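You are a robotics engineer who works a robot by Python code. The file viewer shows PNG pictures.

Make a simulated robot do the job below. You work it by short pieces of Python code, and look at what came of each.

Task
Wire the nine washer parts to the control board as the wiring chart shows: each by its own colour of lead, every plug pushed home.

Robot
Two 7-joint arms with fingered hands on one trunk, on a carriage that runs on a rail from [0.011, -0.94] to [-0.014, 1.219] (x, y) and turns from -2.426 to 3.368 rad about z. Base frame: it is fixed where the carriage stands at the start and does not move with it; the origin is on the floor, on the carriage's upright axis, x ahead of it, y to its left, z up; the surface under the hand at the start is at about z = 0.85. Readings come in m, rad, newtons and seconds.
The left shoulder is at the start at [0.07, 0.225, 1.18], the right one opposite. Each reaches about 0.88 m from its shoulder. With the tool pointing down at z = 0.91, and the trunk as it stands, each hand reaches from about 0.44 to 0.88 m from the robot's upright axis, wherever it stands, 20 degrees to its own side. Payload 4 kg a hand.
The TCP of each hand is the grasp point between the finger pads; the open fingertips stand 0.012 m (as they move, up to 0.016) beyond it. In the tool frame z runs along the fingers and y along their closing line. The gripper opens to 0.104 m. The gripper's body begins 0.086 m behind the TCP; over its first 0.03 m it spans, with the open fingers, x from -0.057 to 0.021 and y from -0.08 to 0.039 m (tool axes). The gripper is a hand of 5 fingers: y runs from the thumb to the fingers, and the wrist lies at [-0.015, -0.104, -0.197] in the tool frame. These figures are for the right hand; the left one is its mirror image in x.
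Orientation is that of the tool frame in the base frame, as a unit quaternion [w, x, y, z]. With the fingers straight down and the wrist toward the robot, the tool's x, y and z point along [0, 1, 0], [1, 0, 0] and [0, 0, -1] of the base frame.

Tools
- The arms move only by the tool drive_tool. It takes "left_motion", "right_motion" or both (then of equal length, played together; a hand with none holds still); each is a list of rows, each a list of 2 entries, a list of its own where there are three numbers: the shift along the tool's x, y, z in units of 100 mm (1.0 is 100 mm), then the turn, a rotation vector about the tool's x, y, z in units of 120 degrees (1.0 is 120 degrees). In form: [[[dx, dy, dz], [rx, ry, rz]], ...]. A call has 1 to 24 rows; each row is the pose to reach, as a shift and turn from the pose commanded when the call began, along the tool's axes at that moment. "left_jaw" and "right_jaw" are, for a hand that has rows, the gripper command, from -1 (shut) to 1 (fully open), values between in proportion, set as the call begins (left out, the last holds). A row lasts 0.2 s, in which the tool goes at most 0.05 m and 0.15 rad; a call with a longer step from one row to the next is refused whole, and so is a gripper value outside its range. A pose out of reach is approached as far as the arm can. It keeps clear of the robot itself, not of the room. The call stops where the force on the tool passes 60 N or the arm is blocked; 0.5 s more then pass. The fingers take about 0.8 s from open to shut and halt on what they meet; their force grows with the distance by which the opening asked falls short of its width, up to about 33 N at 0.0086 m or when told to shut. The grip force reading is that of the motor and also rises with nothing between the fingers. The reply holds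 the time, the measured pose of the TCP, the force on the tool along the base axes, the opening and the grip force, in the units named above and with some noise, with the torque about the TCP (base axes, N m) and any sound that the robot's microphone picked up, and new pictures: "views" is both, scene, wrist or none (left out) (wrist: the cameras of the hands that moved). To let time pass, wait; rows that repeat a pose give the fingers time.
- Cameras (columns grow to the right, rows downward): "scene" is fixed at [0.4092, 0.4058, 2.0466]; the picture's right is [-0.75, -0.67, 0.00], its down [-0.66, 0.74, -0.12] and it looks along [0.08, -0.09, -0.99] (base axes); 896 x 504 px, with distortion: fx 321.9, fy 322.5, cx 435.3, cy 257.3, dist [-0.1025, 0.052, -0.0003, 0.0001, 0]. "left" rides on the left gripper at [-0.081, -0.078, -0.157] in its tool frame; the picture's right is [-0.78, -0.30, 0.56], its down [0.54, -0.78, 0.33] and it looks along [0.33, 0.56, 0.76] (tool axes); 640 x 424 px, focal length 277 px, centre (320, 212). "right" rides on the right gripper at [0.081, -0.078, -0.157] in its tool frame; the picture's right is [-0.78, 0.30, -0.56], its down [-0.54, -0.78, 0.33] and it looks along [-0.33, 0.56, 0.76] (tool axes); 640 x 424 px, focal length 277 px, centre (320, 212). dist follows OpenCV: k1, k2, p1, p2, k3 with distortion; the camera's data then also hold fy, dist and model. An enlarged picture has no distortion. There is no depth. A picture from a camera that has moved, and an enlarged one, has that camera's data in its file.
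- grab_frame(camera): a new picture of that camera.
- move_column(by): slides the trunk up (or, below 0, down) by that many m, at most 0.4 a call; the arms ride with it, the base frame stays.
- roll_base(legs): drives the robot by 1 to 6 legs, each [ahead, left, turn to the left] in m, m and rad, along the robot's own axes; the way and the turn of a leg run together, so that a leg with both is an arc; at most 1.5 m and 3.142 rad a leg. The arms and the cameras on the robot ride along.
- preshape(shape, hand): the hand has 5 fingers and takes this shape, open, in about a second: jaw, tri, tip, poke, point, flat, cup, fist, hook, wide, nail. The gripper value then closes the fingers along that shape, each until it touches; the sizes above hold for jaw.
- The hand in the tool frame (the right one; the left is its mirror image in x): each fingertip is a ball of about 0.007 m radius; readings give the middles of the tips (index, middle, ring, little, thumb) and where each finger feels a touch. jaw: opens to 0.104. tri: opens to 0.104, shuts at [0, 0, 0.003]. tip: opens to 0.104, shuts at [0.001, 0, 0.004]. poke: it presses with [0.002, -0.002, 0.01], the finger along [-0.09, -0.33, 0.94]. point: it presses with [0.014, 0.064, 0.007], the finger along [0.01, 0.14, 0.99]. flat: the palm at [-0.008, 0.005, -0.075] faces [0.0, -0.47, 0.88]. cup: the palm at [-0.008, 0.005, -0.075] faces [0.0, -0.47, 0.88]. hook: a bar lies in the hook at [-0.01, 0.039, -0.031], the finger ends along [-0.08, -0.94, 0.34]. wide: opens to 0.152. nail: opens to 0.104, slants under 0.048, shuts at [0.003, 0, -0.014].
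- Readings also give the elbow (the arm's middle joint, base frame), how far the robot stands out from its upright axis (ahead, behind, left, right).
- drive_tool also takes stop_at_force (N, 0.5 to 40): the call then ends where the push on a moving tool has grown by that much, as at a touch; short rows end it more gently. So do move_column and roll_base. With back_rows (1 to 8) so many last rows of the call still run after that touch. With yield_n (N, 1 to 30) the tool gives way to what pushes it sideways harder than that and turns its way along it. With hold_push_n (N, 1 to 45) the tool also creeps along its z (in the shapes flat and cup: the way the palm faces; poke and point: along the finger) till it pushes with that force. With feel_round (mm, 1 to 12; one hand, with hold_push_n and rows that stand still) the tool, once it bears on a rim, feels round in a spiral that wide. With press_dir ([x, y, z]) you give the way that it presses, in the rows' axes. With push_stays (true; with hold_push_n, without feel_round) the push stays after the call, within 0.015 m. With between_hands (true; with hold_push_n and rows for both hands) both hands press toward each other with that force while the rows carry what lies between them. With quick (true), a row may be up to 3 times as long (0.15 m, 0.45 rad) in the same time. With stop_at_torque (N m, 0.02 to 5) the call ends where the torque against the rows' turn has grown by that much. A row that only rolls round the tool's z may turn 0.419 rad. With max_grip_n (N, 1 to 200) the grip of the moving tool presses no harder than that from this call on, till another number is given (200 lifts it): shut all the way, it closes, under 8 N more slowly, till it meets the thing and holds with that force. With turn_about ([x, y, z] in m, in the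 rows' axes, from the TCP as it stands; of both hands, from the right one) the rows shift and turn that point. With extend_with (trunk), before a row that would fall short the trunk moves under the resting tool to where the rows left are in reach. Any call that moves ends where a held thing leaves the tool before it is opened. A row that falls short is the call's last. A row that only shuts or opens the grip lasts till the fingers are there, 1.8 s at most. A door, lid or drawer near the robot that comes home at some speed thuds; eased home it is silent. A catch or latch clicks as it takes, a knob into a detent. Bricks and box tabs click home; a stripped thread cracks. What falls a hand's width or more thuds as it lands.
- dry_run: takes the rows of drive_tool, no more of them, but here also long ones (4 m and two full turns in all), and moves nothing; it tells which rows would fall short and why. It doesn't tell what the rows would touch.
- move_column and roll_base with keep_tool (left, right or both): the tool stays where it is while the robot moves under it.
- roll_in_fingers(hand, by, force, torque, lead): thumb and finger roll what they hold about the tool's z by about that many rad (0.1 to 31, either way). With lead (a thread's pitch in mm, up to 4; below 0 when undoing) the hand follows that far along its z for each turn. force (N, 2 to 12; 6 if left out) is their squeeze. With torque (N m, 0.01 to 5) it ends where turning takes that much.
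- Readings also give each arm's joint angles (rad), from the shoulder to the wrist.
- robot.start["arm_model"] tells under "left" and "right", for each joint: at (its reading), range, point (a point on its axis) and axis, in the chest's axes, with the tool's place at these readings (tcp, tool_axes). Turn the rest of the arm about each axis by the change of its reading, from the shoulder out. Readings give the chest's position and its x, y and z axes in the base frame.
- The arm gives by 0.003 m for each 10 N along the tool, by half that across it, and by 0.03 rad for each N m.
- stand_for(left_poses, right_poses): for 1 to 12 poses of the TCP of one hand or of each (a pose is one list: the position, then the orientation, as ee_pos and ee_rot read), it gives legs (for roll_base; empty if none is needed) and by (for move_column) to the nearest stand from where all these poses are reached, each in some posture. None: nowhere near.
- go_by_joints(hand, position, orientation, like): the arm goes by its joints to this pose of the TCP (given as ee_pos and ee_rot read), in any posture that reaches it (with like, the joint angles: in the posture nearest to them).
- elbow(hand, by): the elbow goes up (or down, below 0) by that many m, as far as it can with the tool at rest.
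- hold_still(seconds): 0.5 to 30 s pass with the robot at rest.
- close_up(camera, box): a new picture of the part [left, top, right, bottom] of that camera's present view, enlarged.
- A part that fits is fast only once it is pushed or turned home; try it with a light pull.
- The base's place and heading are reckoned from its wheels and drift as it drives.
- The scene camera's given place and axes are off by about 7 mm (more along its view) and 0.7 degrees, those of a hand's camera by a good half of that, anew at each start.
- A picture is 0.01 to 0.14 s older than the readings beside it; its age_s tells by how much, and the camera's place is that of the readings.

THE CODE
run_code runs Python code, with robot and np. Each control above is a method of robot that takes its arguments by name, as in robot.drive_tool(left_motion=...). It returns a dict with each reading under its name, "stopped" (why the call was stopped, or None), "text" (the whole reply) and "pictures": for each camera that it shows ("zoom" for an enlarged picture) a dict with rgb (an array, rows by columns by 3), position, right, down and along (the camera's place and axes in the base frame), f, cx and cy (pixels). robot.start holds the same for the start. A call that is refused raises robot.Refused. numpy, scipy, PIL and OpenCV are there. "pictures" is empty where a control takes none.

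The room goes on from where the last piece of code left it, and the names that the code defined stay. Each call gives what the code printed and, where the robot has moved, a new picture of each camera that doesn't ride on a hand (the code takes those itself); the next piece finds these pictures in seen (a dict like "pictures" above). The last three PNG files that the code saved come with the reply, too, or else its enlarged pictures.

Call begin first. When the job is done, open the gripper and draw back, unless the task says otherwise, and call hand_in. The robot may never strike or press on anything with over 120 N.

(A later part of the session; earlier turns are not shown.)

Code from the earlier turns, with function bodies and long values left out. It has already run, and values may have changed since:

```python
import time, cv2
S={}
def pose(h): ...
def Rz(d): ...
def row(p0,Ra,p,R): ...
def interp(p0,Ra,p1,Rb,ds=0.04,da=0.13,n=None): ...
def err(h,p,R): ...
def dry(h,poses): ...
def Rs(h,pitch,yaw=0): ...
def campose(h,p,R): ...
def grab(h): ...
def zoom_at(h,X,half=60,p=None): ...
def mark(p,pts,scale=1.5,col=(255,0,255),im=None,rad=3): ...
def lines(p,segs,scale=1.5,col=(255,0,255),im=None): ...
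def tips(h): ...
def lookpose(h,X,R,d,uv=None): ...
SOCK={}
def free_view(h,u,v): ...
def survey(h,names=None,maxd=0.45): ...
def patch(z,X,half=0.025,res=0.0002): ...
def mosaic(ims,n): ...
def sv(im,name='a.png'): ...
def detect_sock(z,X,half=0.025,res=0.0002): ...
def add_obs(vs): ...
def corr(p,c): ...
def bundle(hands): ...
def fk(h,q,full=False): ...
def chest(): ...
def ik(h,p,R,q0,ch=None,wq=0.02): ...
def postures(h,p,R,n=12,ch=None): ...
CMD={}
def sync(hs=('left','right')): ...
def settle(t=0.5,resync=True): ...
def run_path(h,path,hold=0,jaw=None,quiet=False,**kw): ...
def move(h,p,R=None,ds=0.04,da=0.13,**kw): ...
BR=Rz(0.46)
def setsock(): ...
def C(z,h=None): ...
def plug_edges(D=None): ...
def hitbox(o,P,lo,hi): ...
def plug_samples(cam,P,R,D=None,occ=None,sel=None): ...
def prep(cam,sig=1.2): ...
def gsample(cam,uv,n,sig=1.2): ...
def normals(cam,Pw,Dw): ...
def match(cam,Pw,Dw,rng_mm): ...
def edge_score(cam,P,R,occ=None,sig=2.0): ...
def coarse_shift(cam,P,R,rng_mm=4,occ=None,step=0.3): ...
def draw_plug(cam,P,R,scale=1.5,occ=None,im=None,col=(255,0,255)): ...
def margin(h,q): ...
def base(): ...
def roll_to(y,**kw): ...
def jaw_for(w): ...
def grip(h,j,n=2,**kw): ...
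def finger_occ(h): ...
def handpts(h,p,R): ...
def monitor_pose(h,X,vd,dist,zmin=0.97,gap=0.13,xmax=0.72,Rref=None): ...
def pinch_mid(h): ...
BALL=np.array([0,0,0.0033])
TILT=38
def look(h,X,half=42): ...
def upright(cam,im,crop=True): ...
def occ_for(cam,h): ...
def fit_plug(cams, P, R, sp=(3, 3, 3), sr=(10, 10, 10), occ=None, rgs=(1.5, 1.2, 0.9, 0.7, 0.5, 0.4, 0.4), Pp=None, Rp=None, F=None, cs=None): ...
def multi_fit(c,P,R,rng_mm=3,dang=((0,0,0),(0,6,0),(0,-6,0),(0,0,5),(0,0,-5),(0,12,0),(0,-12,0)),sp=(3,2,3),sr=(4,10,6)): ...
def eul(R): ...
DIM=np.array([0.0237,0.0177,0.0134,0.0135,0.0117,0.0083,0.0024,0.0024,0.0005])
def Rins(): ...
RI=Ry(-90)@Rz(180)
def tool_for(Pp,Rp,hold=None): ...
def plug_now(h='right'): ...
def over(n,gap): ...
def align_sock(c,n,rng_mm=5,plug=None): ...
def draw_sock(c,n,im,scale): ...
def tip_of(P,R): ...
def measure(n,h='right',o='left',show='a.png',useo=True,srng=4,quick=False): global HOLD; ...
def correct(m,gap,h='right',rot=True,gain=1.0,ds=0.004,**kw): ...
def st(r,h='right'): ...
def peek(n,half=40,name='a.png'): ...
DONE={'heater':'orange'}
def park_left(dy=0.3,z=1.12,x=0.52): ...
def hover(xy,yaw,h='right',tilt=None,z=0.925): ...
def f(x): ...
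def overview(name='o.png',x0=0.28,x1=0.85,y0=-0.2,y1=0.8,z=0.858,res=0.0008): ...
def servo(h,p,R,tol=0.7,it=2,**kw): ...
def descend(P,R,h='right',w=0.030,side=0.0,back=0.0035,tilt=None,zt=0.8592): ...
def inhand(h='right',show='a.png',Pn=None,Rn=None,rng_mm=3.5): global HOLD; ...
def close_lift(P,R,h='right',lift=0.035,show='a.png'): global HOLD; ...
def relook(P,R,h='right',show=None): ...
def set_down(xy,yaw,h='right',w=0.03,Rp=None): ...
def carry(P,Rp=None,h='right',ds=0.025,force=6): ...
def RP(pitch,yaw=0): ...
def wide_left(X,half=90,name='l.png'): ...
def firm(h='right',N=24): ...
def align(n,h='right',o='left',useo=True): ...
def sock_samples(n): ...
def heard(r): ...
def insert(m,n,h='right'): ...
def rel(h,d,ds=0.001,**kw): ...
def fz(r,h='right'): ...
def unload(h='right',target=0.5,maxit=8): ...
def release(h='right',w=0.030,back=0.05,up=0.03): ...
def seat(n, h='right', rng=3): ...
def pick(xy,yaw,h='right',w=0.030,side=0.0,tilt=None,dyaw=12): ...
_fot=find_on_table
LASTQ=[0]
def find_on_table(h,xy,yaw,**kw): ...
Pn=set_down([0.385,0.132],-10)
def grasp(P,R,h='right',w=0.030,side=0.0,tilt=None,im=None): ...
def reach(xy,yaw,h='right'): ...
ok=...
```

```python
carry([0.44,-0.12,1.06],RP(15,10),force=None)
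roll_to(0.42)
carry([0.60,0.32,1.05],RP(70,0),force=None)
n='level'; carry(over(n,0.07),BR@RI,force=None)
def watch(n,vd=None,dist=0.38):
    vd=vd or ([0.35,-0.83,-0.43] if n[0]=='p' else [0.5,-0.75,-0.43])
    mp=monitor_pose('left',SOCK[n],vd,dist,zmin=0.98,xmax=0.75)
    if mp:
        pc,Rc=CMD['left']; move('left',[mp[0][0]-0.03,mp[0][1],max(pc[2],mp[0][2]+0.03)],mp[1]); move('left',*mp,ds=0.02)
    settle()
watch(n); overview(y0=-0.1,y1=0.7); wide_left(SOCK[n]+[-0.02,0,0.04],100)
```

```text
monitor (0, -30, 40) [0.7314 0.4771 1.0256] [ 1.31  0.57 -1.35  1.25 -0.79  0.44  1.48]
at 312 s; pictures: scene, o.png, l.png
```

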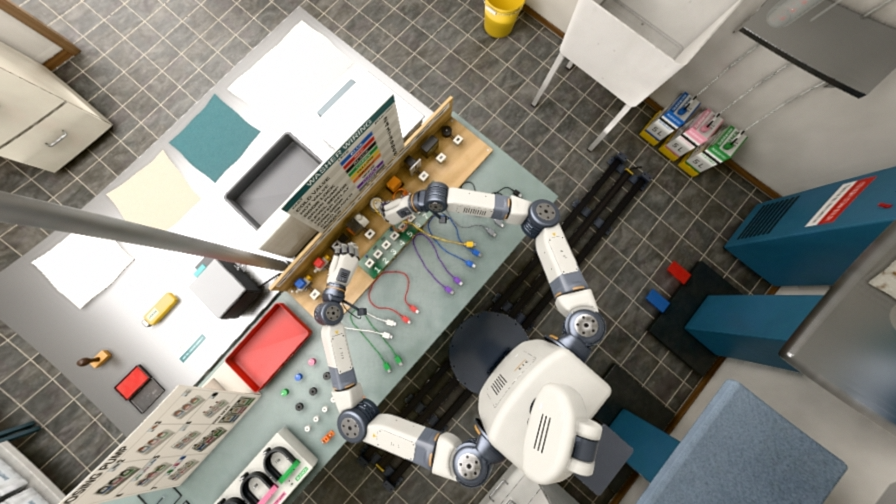

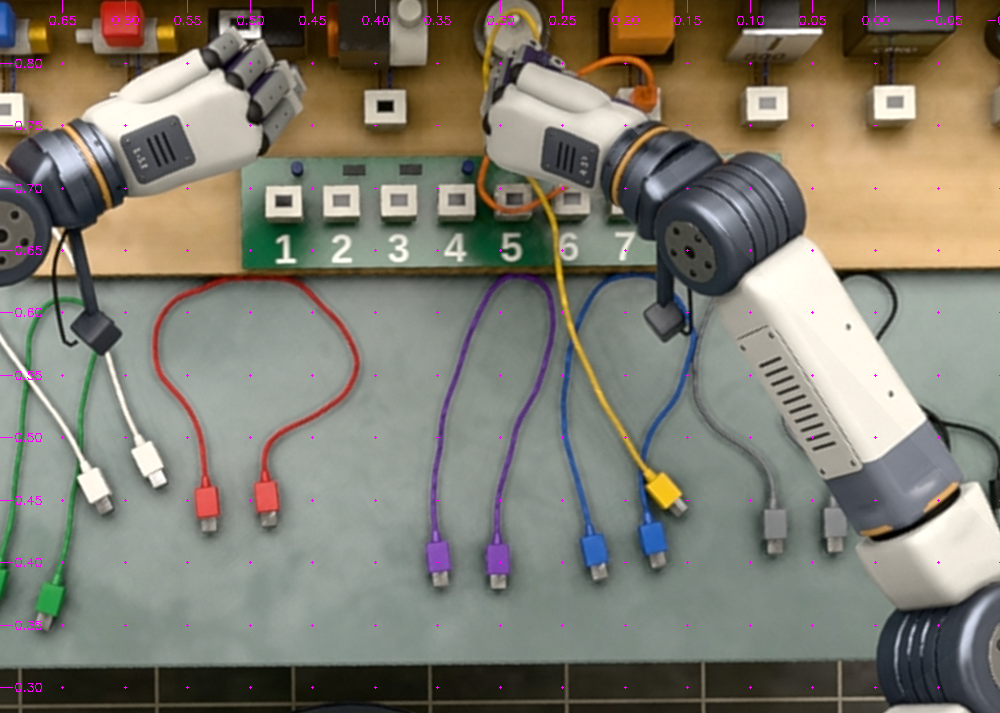

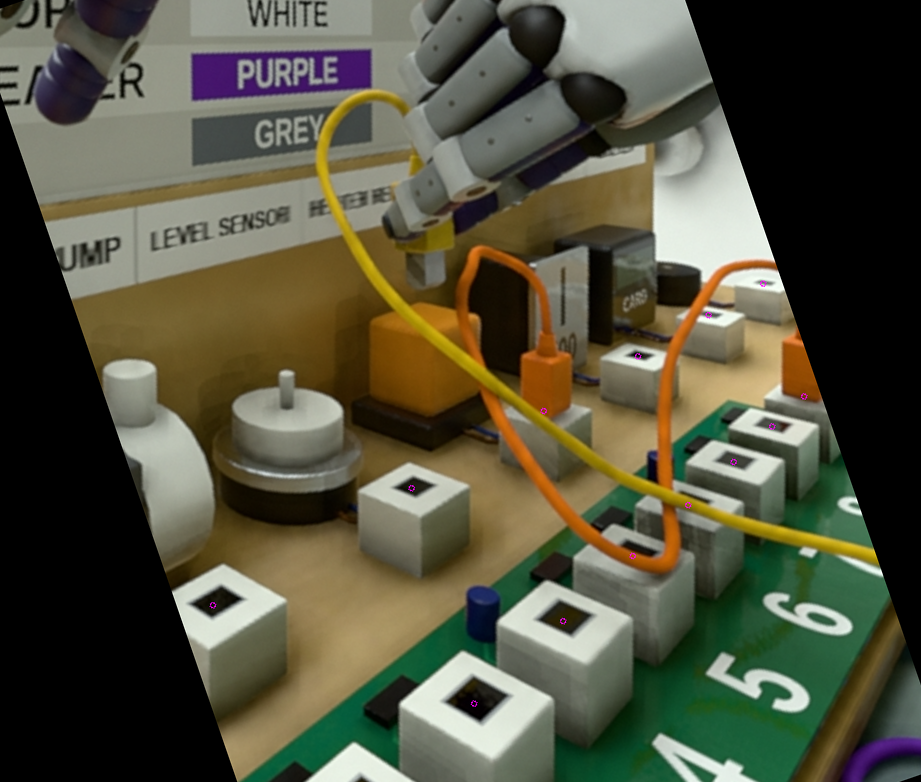

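```python
def align(n,h='right',o='left',useo=True):
    inhand(h,show=None)
    p,R=tool_for(over(n,0.011),BR@RI); r=move(h,p,R,ds=0.008,stop_at_force=4); settle(resync=False)
    m=measure(n,h,o,show='b.png',useo=useo)
    if r['stopped'] or np.abs(m['e'][:2]).max()>6 or np.abs(m['ea']).max()>8: print('CHECK'); return m
    correct(m,0.005,h); settle(resync=False); m=measure(n,h,o,quick=True,useo=useo)
    return m
m=align(n)
```

```text
in hand: ball in plug frame mm [-3.4 -0.1  3.2] axis in tool [0.798 0.019 0.602] wide [ 0.023 -1.     0.001] {'n': 87, 'of': 88, 'rms': 0.097, 'sc': 58.2} w 0.0125 11.1
level tip off mm [-1.1  -0.94 11.95] ang [-3.3  1.8 -0.4] {'n': 112, 'of': 132, 'rms': 0.083, 'sc': 84.9, 't': np.float64(-2.0)} sock [([0.5, -0.8, -0.5], 0.22), ([-0.4, -0.4, 0.5], 0.13)]
level tip off mm [-0.37  0.6   5.01] ang [ 0.3 -1.1  1.7] {'n': 104, 'of': 130, 'rms': 0.07, 'sc': 81.9, 't': np.float64(-1.0)} sock [([-0.3, 0.2, -1.1], 0.18), ([-0.5, -0.6, 0.7], 0.16)]
at 317 s; pictures: scene, b.png, a.png
```

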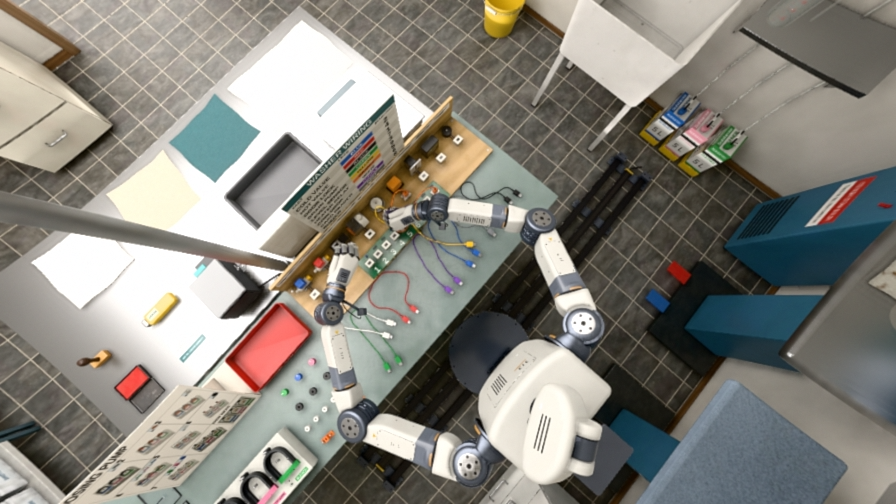

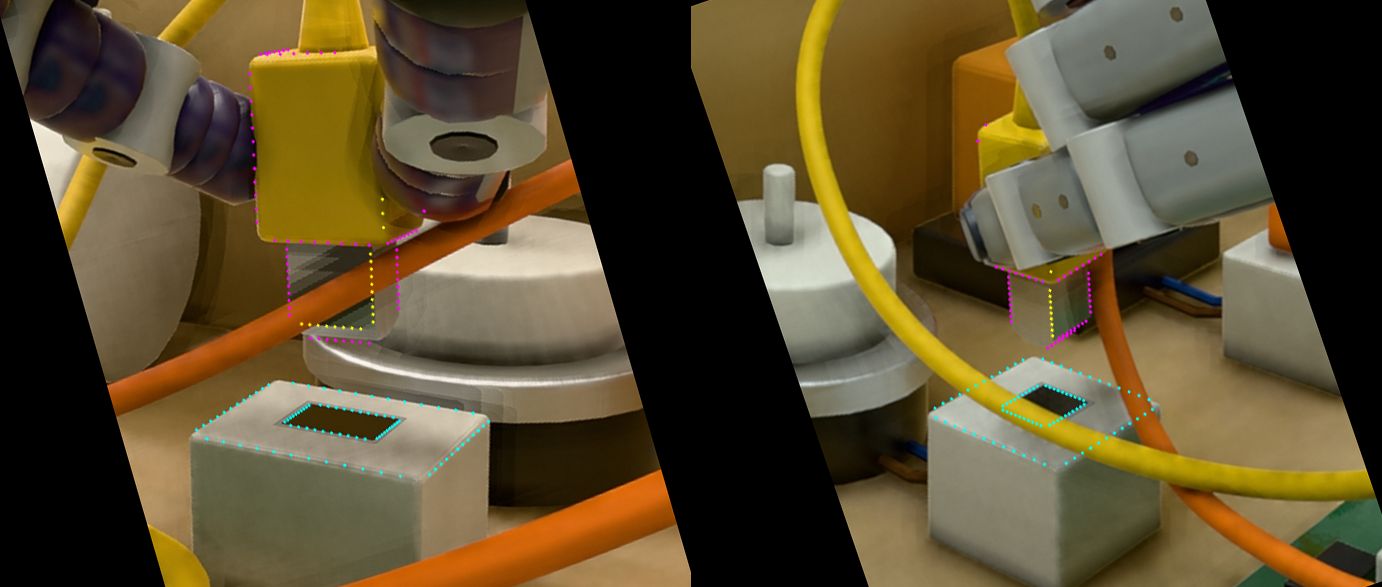

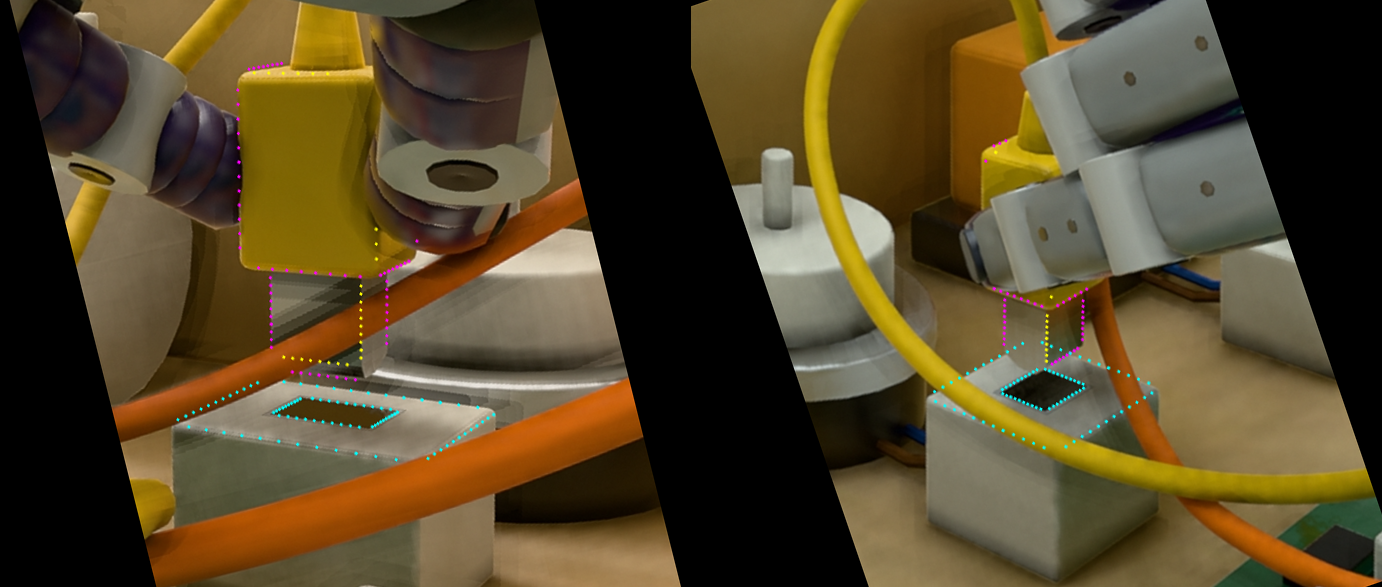

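```python
def push_home(z0,h='right',fmax=19):
    snap=False; F=np.zeros(3)
    for i in range(8):
        lat=np.clip(F[:2]*0.0004,-0.0012,0.0012)*(np.abs(F[:2])>0.8)
        dz=0.007 if i==0 else min(0.005,max(0.0015,(fmax+1-F[2])*0.0006))
        r=rel(h,[lat[0],lat[1],-dz],hold=3,stop_at_force=max(6,27-F[2]),quiet=True); F=np.array(r.get(h+'_mean force') or r[h+'_wrist_force']); snap|=bool(heard(r))
        dep=(z0-pose(h)[0][2])*1000; print('  push depth',round(dep,1),'F',F,heard(r),'STOP' if r['stopped'] else '')
        if r['stopped'] or F[2]>=fmax or (snap and F[2]>12): break
    return snap,dep
def insert(m,n,h='right'):
    global Z0
    r=correct(m,0.0015,h,rot=False,ds=0.002); Z0=pose(h)[0][2]-0.0015
    r=rel(h,[0,0,-0.016],stop_at_force=5,hold=2,quiet=True); s1=Z0-pose(h)[0][2]; st(r,h); print('entered',round(s1*1000,1))
    if s1<0.005: print('NOT IN'); return False
    return push_home(Z0,h)
print(insert(m,n)); peek(n);
```

```text
pos [0.7522, 0.2944, 0.902] F [-0.6, 1.8, 0.2] None M [0.02, -0.02, -0.01] w 0.0094 23.8 []
entered 9.5
  push depth 10.1 F [-1.47  1.05  8.44] [] 
  push depth 10.9 F [-3.21 -0.54 14.34] [] 
  push depth 13.6 F [-2.56 -1.26 16.18] [] 
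  push depth 13.4 F [-1.73 -0.77 17.68] [] 
  push depth 15.3 F [-0.59 -0.33 18.88] [] 
  push depth 17.2 F [-0.57 -0.56 19.97] [] 
(False, np.float64(17.200000000000102))
at 332 s; pictures: scene, a.png
```

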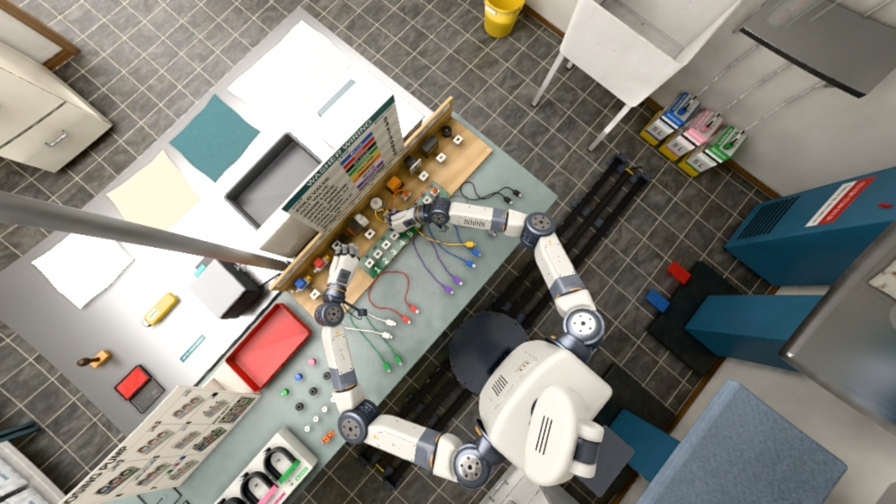

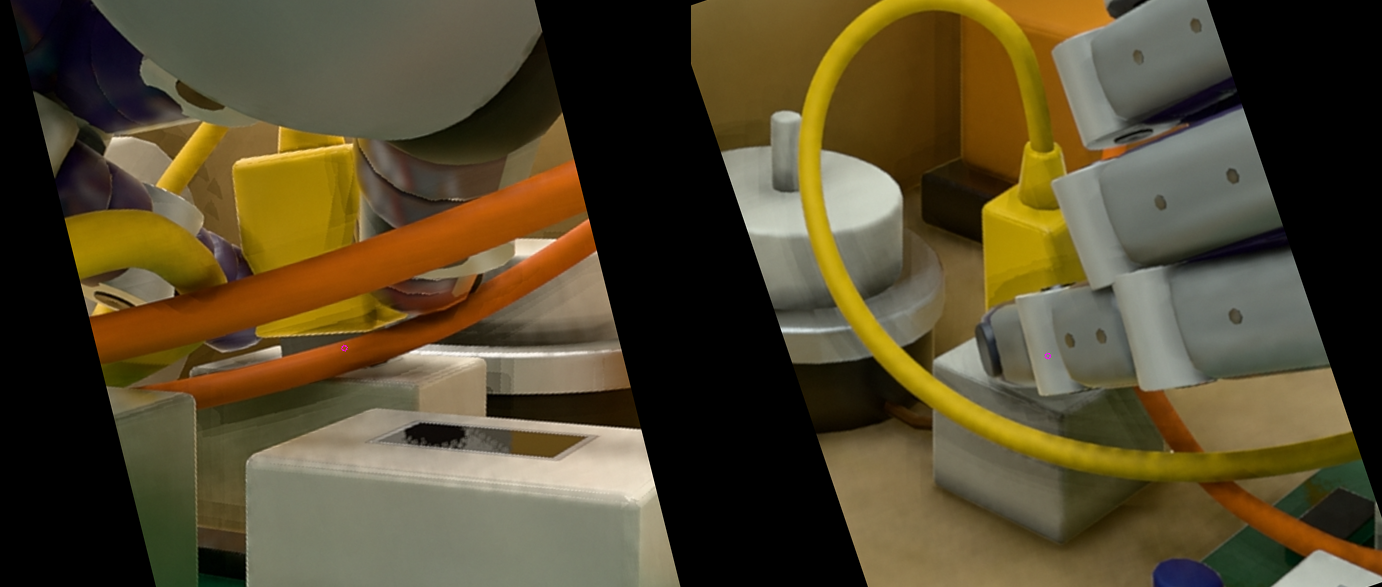

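```python
print(S['right_fingertips'],S.get('right_touch'))
unload(); release(back=0.04,up=0.03)
a=look('right',SOCK[n]+[0,0,0.01],45); b=look('left',SOCK[n]+[0,0,0.01],36)
sv(mosaic([upright(c,mark(c,[SOCK[n]],1.2)) for c in (a,b)],2)); wide_left(SOCK[n]+[-0.02,0,0.03],90)
```

```text
[[0.0008, 0.0117, 0.005], [-0.0073, -0.0029, -0.059], [-0.0244, -0.0042, -0.0663], [-0.0373, -0.0059, -0.0715], [-0.0069, -0.0128, 0.002]] [[0.0003, 0.0093, 0.0048], None, None, None, [-0.0072, -0.0082, 0.0018]]
  unload 0.8949 12.88 []
  unload 0.8972 6.02 []
  unload 0.897 3.0 []
  unload 0.8973 2.39 []
  unload 0.8974 1.13 []
at 345 s; pictures: scene, a.png, l.png
```

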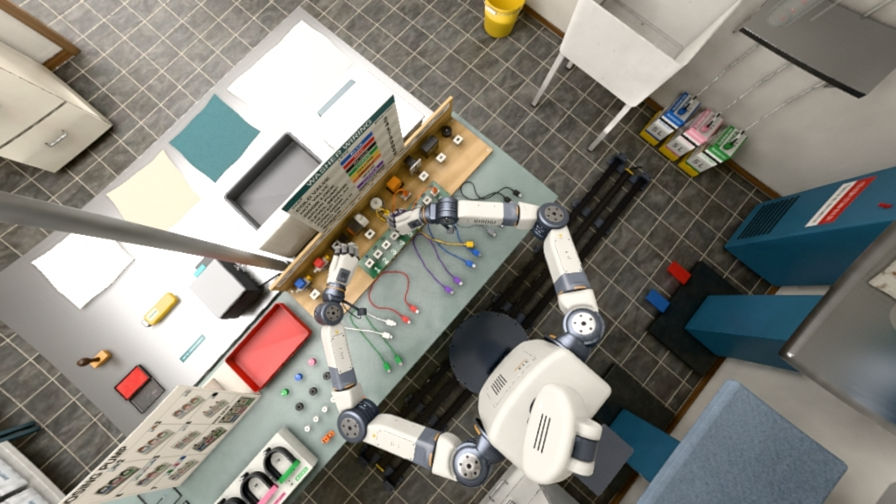

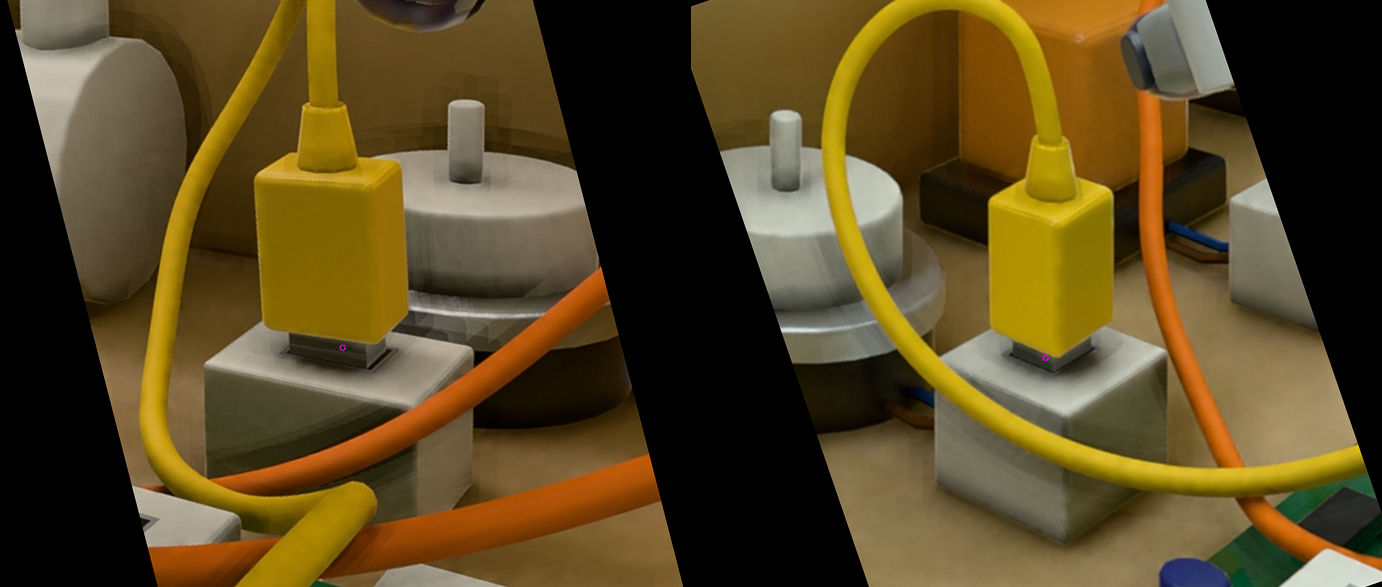

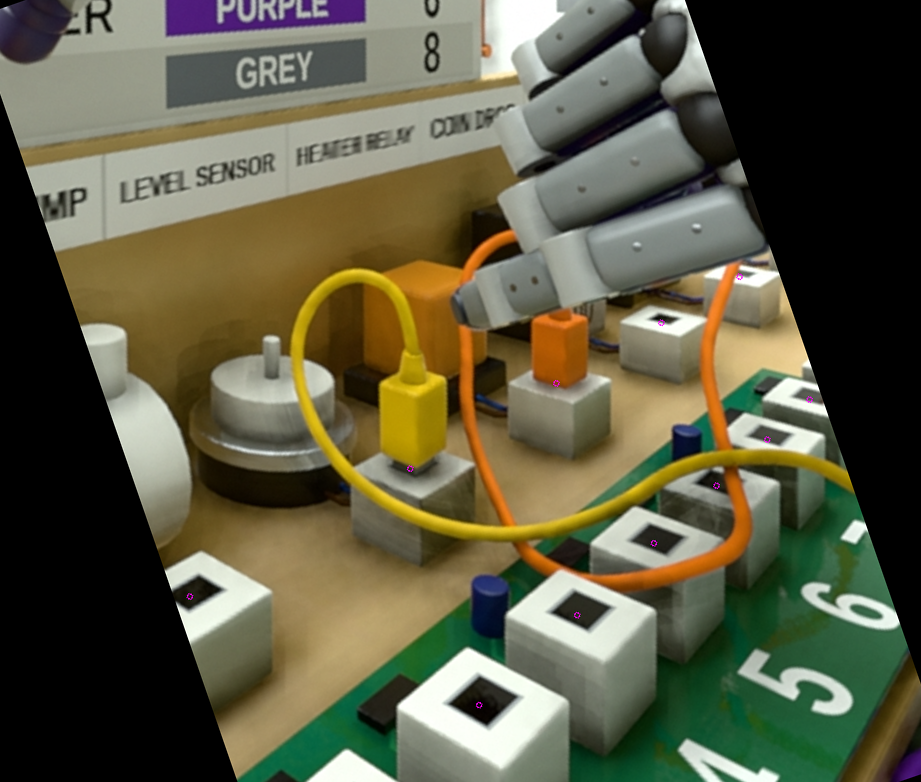

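```python
def regrip(n,gap,pitch=32,h='right',hz=0.016):
    Rg=Rs(h,pitch,0.46); G=SOCK[n]+[0,0,gap+hz]; T=G-Rg@BALL
    pc,Rc=CMD[h]; move(h,T-Rg[:,2]*0.035,Rg,ds=0.01,da=0.08,jaw=jaw_for(0.03),stop_at_force=5); servo(h,T-Rg[:,2]*0.035,Rg,it=1)
    r=rel(h,Rg[:,2]*0.035,ds=0.004,stop_at_force=3,hold=1); settle(resync=False)
    P,R=relook(SOCK[n]+[0,0,gap+DIM[0]/2],BR@RI,h); pT,RT=pose(h); d=pT+RT@pinch_mid(h)-P; print('ball-plug base mm',d*1000)
    return d,r['stopped']
d,s_=regrip(n,0.0035); peek(n);
```

```text
relook: ball in plug frame [-6.1 -0.2 -0. ] moved [-1.8  1.  -0.5] {'n': 71, 'of': 97, 'rms': 0.102, 'sc': 47.8}
ball-plug base mm [0.0622 0.3588 6.1385]
at 350 s; pictures: scene, a.png
```

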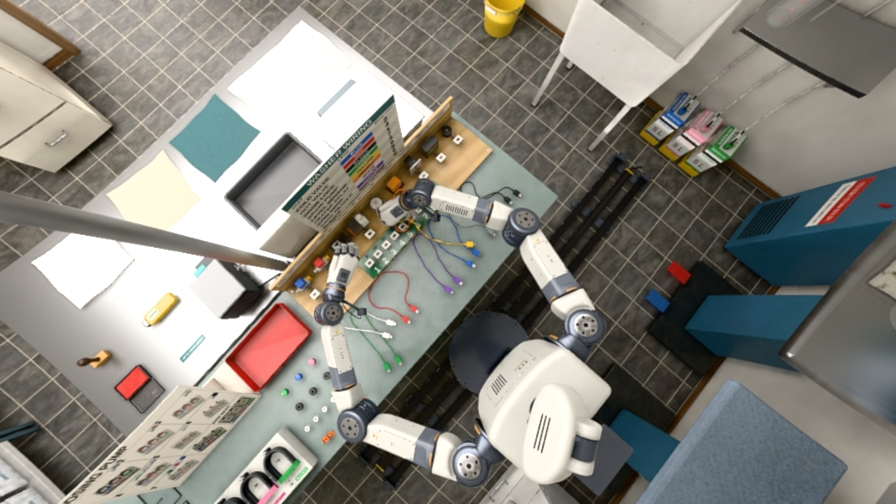

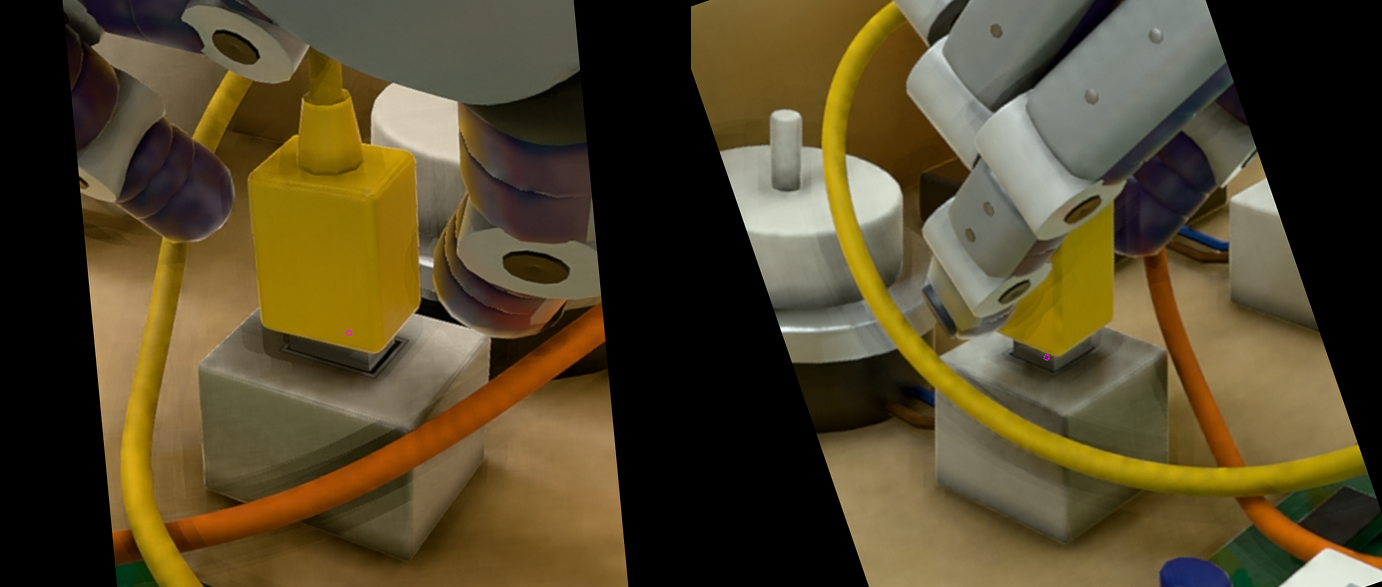

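```python
r=grip('right',-1,n=3,max_grip_n=14); r=grip('right',-1,n=3,max_grip_n=26); st(r)
z0=pose('right')[0][2]; print(push_home(z0)); print(S['right_fingertips'],S['right_finger_force']); peek(n);
```

```text
pos [0.7552, 0.2941, 0.9063] F [1.1, -0.2, 0.3] [0.49, 0.13, 0.22] M [0.03, -0.03, -0.01] w 0.0129 25.8 []
  push depth 1.7 F [ 0.25 -0.91  8.35] [] 
  push depth 6.0 F [1.   0.2  9.74] ['heard: snap'] 
  push depth 5.7 F [ 0.68 -2.11 15.89] [] 
(True, np.float64(5.700000000000038))
[[0.0009, 0.0117, 0.0039], [-0.008, -0.0019, -0.0581], [-0.0249, -0.0032, -0.0662], [-0.0367, -0.0059, -0.0704], [-0.0015, -0.0145, 0.0022]] 26.0
at 359 s; pictures: scene, a.png
```

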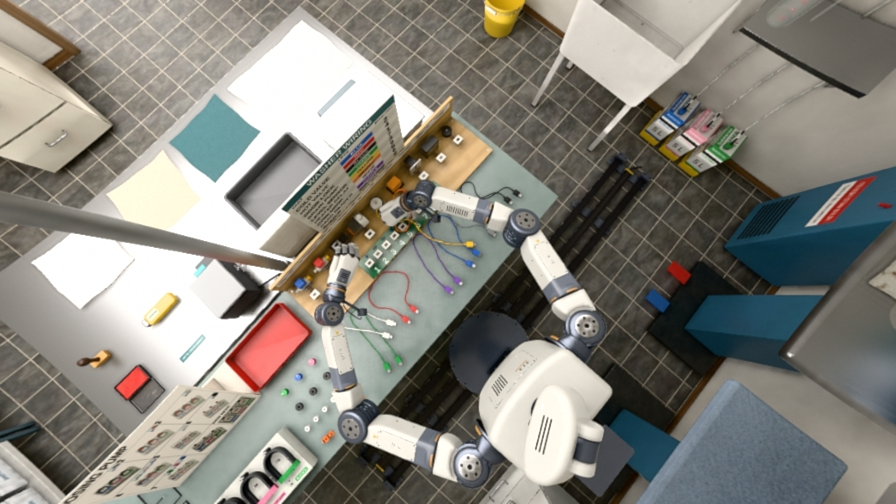

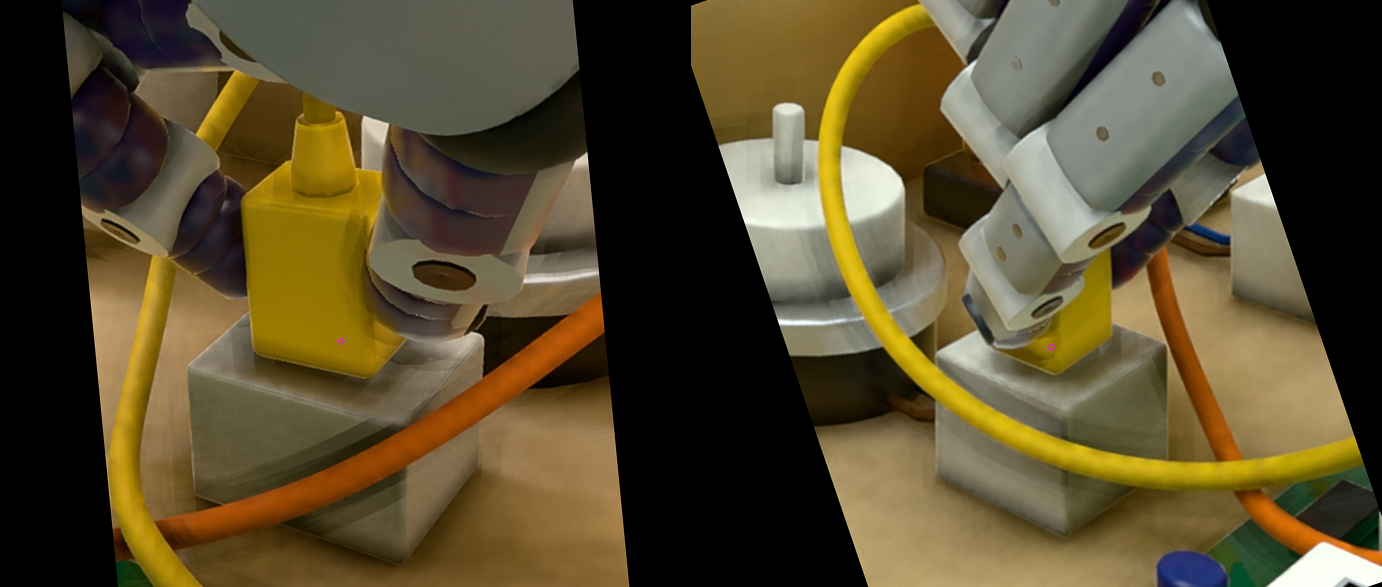

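```python
unload(target=1.5); release(); DONE['level']='yellow'
sv(mosaic([seat('level','right'),seat('level','left')],2),'a.png')
park_left(); move('right',[0.62,0.22,1.06],Rs('right',10)); roll_to(0.26); overview(y0=-0.1,y1=0.7)
```

```text
unload 0.9013 8.14 []
  unload 0.9017 4.39 []
  unload 0.9018 3.43 []
  unload 0.9018 0.69 []
level seat: plug offset mm [-0.2  0.4  0. ] {'n': 62, 'of': 71, 'rms': 0.091, 'sc': 41.9} 0.13
level seat: plug offset mm [-0.2 -0.2  0.4] {'n': 54, 'of': 67, 'rms': 0.076, 'sc': 41.5} 0.13
at 378 s; pictures: scene, a.png, o.png
```

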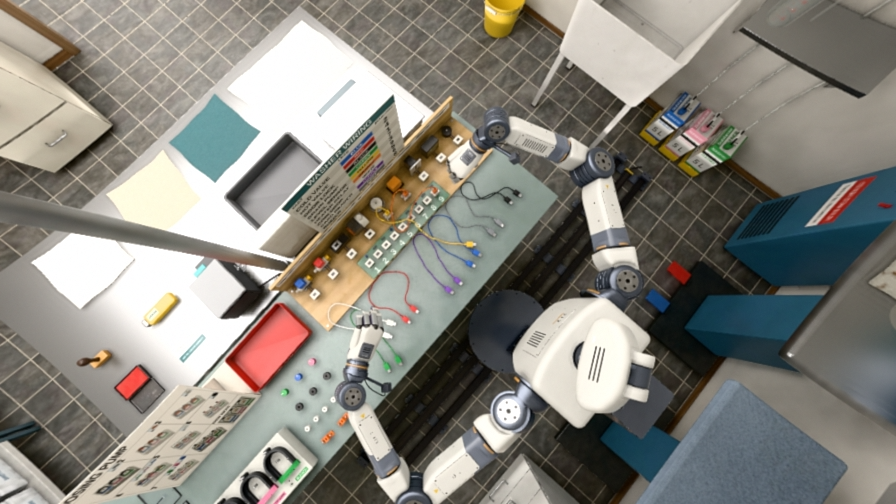

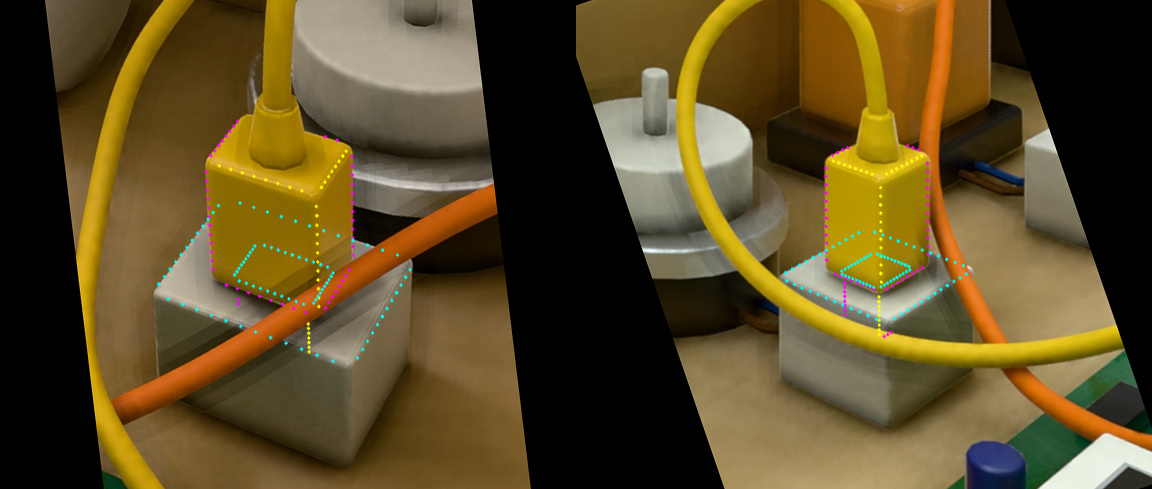

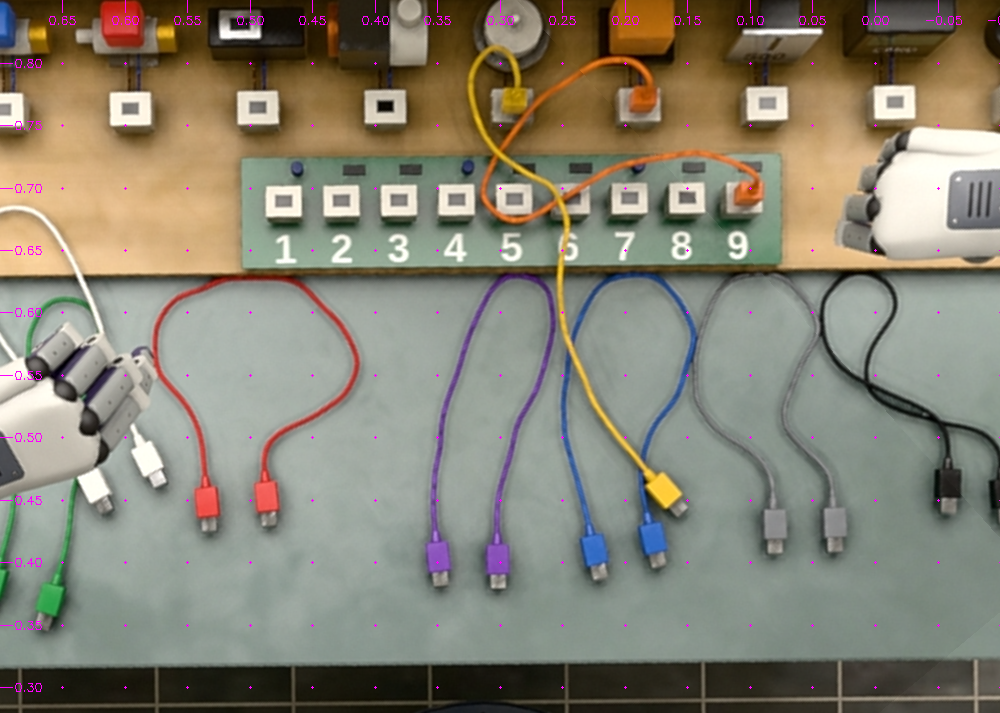

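```python
reach([0.457,0.171],42); hover([0.457,0.171],42)
P,R,ya,im=find_on_table('right',[0.457,0.171],42,name=None)
def plan_view(P,ya,w=0.03,side=0,h='right'):
    c=look(h,P,75); X=P*[1,1,0]+[0,0,0.853]; im=patch(c,X,0.05,0.0002)
    for s in(-1,1):
        q=P+Rz(ya)@[0.002,side+s*(w/2+0.007),0]; cv2.circle(im,(int((X[1]+0.05-q[1])/0.0002),int((X[0]+0.05-q[0])/0.0002)),35,(255,0,255),1)
    return im
sv(mosaic([im,plan_view(P,ya)],2)); print(S['right_joint angles'])
```

```text
every row is in reach
plug [0.4565 0.168  0.8562] yaw 40.9 [-139.1    0.6    0.7] {'n': 101, 'of': 107, 'rms': 0.06, 'sc': 72.4} 0.121
[1.464, 0.056, -1.831, 0.73, 2.36, -1.927, -1.361]
at 383 s; pictures: scene, a.png
```

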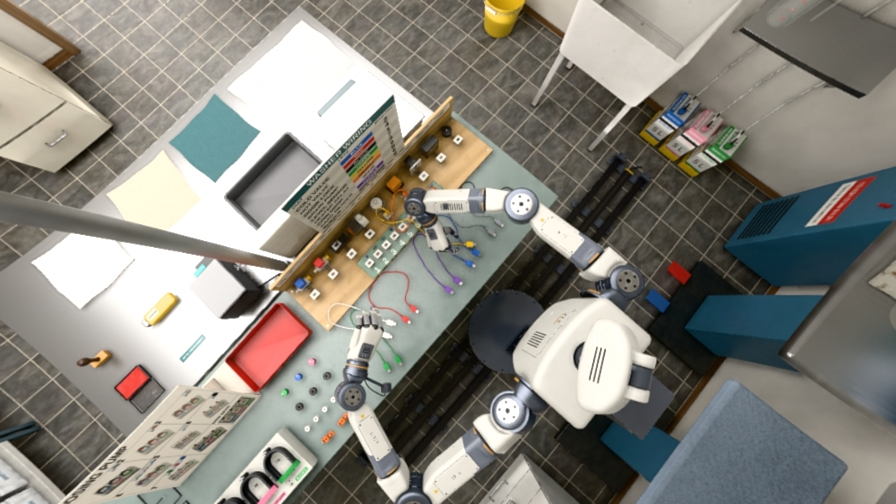

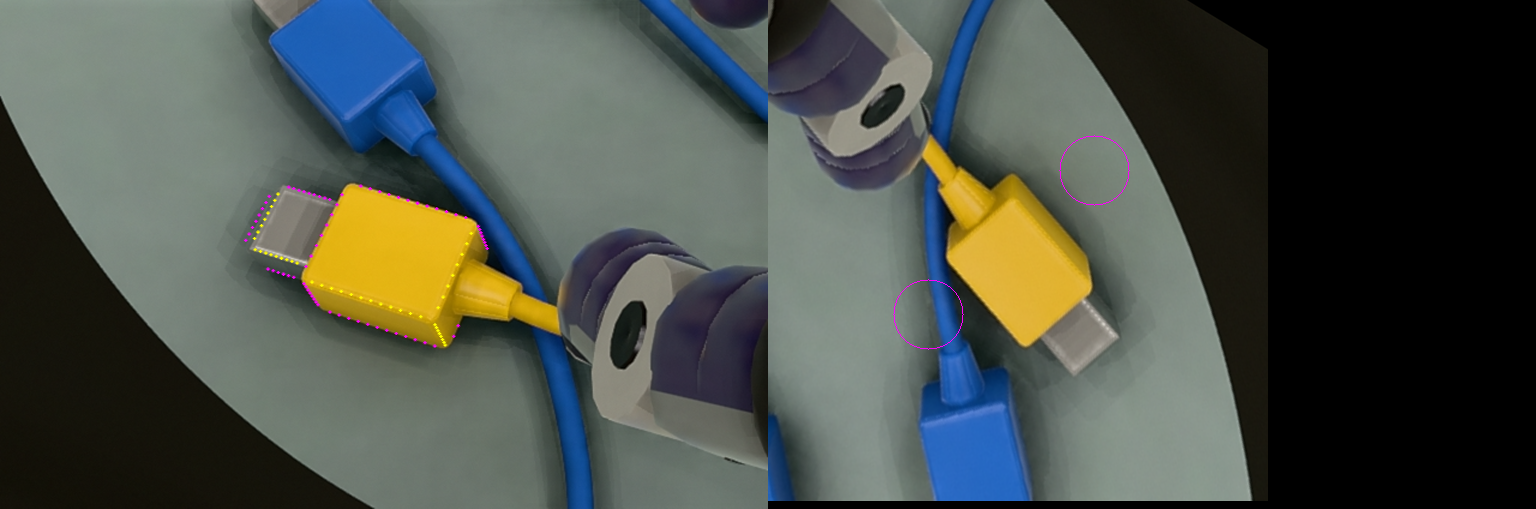

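```python
bz=descend(P,R,w=0.026,back=0.003); P1,R1=relook(P,R,show='b.png')
r=grip('right',jaw_for(0.015),n=4,max_grip_n=5); st(r)
rel('right',[0,0,0.0015]); 
pc,Rc=CMD['right']; r=move('right',pc+[-0.002,-0.036,0],Rz(-22)@Rc,ds=0.004,da=0.04,stop_at_force=5); st(r)
c=look('right',pose('right')[0],50); sv(c['rgb'],'c.png')
grip('right',jaw_for(0.03),n=4,max_grip_n=14); rel('right',[0,0,0.03],ds=0.01)
xy=pose('right')[0][:2]-[0.004,0]; hover(xy,19); P,R,ya,im=find_on_table('right',xy,22,dyaw=18,name=None); sv(mosaic([im,plan_view(P,ya)],2))
```

```text
ball mid - plug (along back, side, up) mm [3.5 0.2 4.4] ballz 0.8607 True touch [0] [-0.4, -0.1, 2.1]
relook: ball in plug frame [-5.9 -0.8  3.4] moved [-1.2 -2.1  1. ] {'n': 95, 'of': 107, 'rms': 0.083, 'sc': 65.0}
pos [0.4606, 0.1725, 0.8638] F [0.1, 1.1, 0.8] [-0.5, 0.18, 1.38] M [-0.01, -0.01, -0.03] w 0.0178 4.5 []
pos [0.4595, 0.1361, 0.864] F [-1.1, -0.4, 0.0] None M [-0.02, 0.05, 0.02] w 0.0188 2.7 []
plug [0.4623 0.1427 0.8567] yaw 44.6 [-135.4    0.8    1.2] {'n': 117, 'of': 122, 'rms': 0.088, 'sc': 77.2} 0.11
at 398 s; pictures: scene, b.png, c.png, a.png
```

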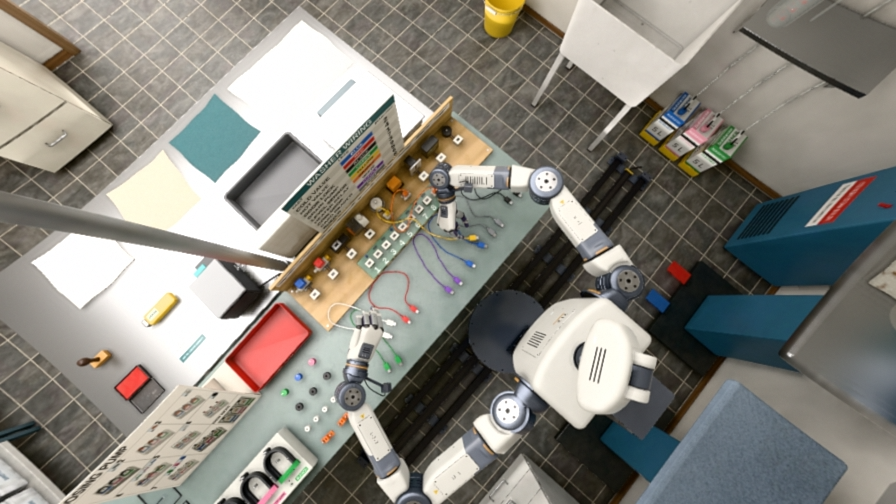

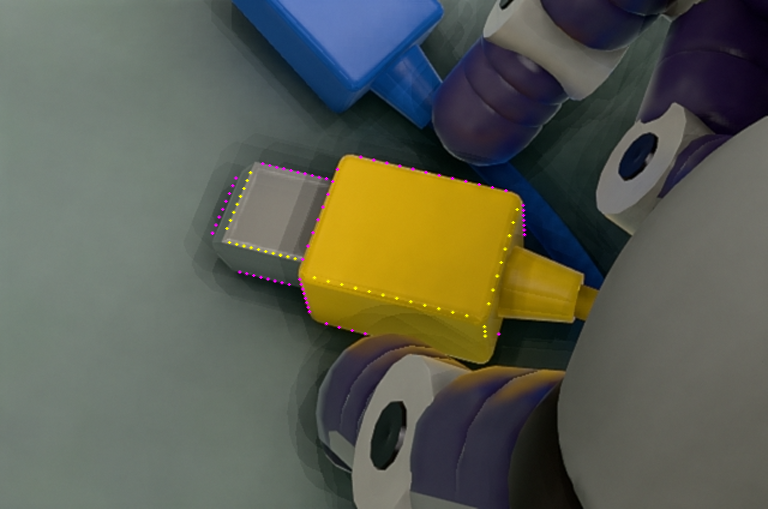

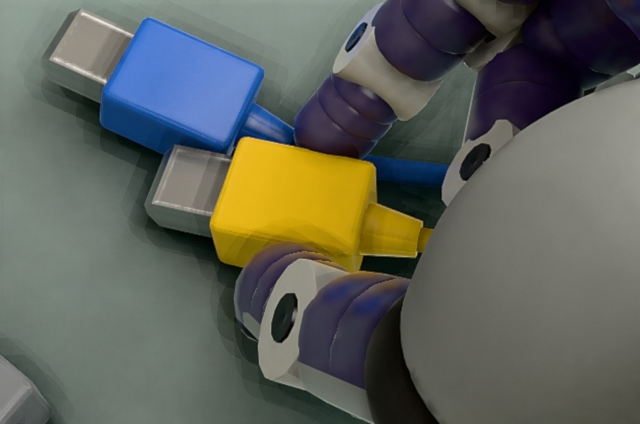

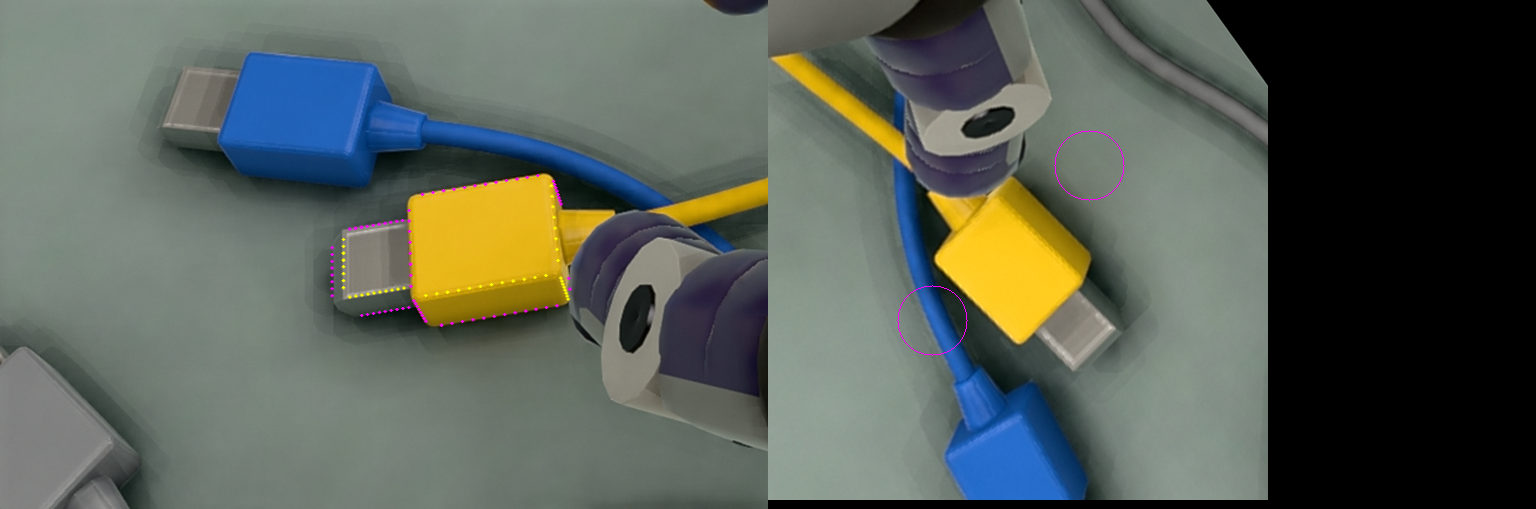

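```python
ok=grasp(P,R,w=0.026,im=im); print(ok,S['right_joint angles'])
c=look('right',pose('right')[0],80); sv(c['rgb'],'c.png')
```

```text
ball mid - plug (along back, side, up) mm [ 0.5 -1.5  5.8] ballz 0.8625 True touch [] [-0.2, -0.4, 1.7]
relook: ball in plug frame [ 0.2 -0.   5.3] moved [ 1.7 -0.6  0.5] {'n': 86, 'of': 99, 'rms': 0.1, 'sc': 59.5}
NOT CLOSING 0.8624868397448525
False [1.403, 0.244, -1.883, 0.958, 2.278, -1.822, -1.44]
at 404 s; pictures: scene, b.png, c.png
```

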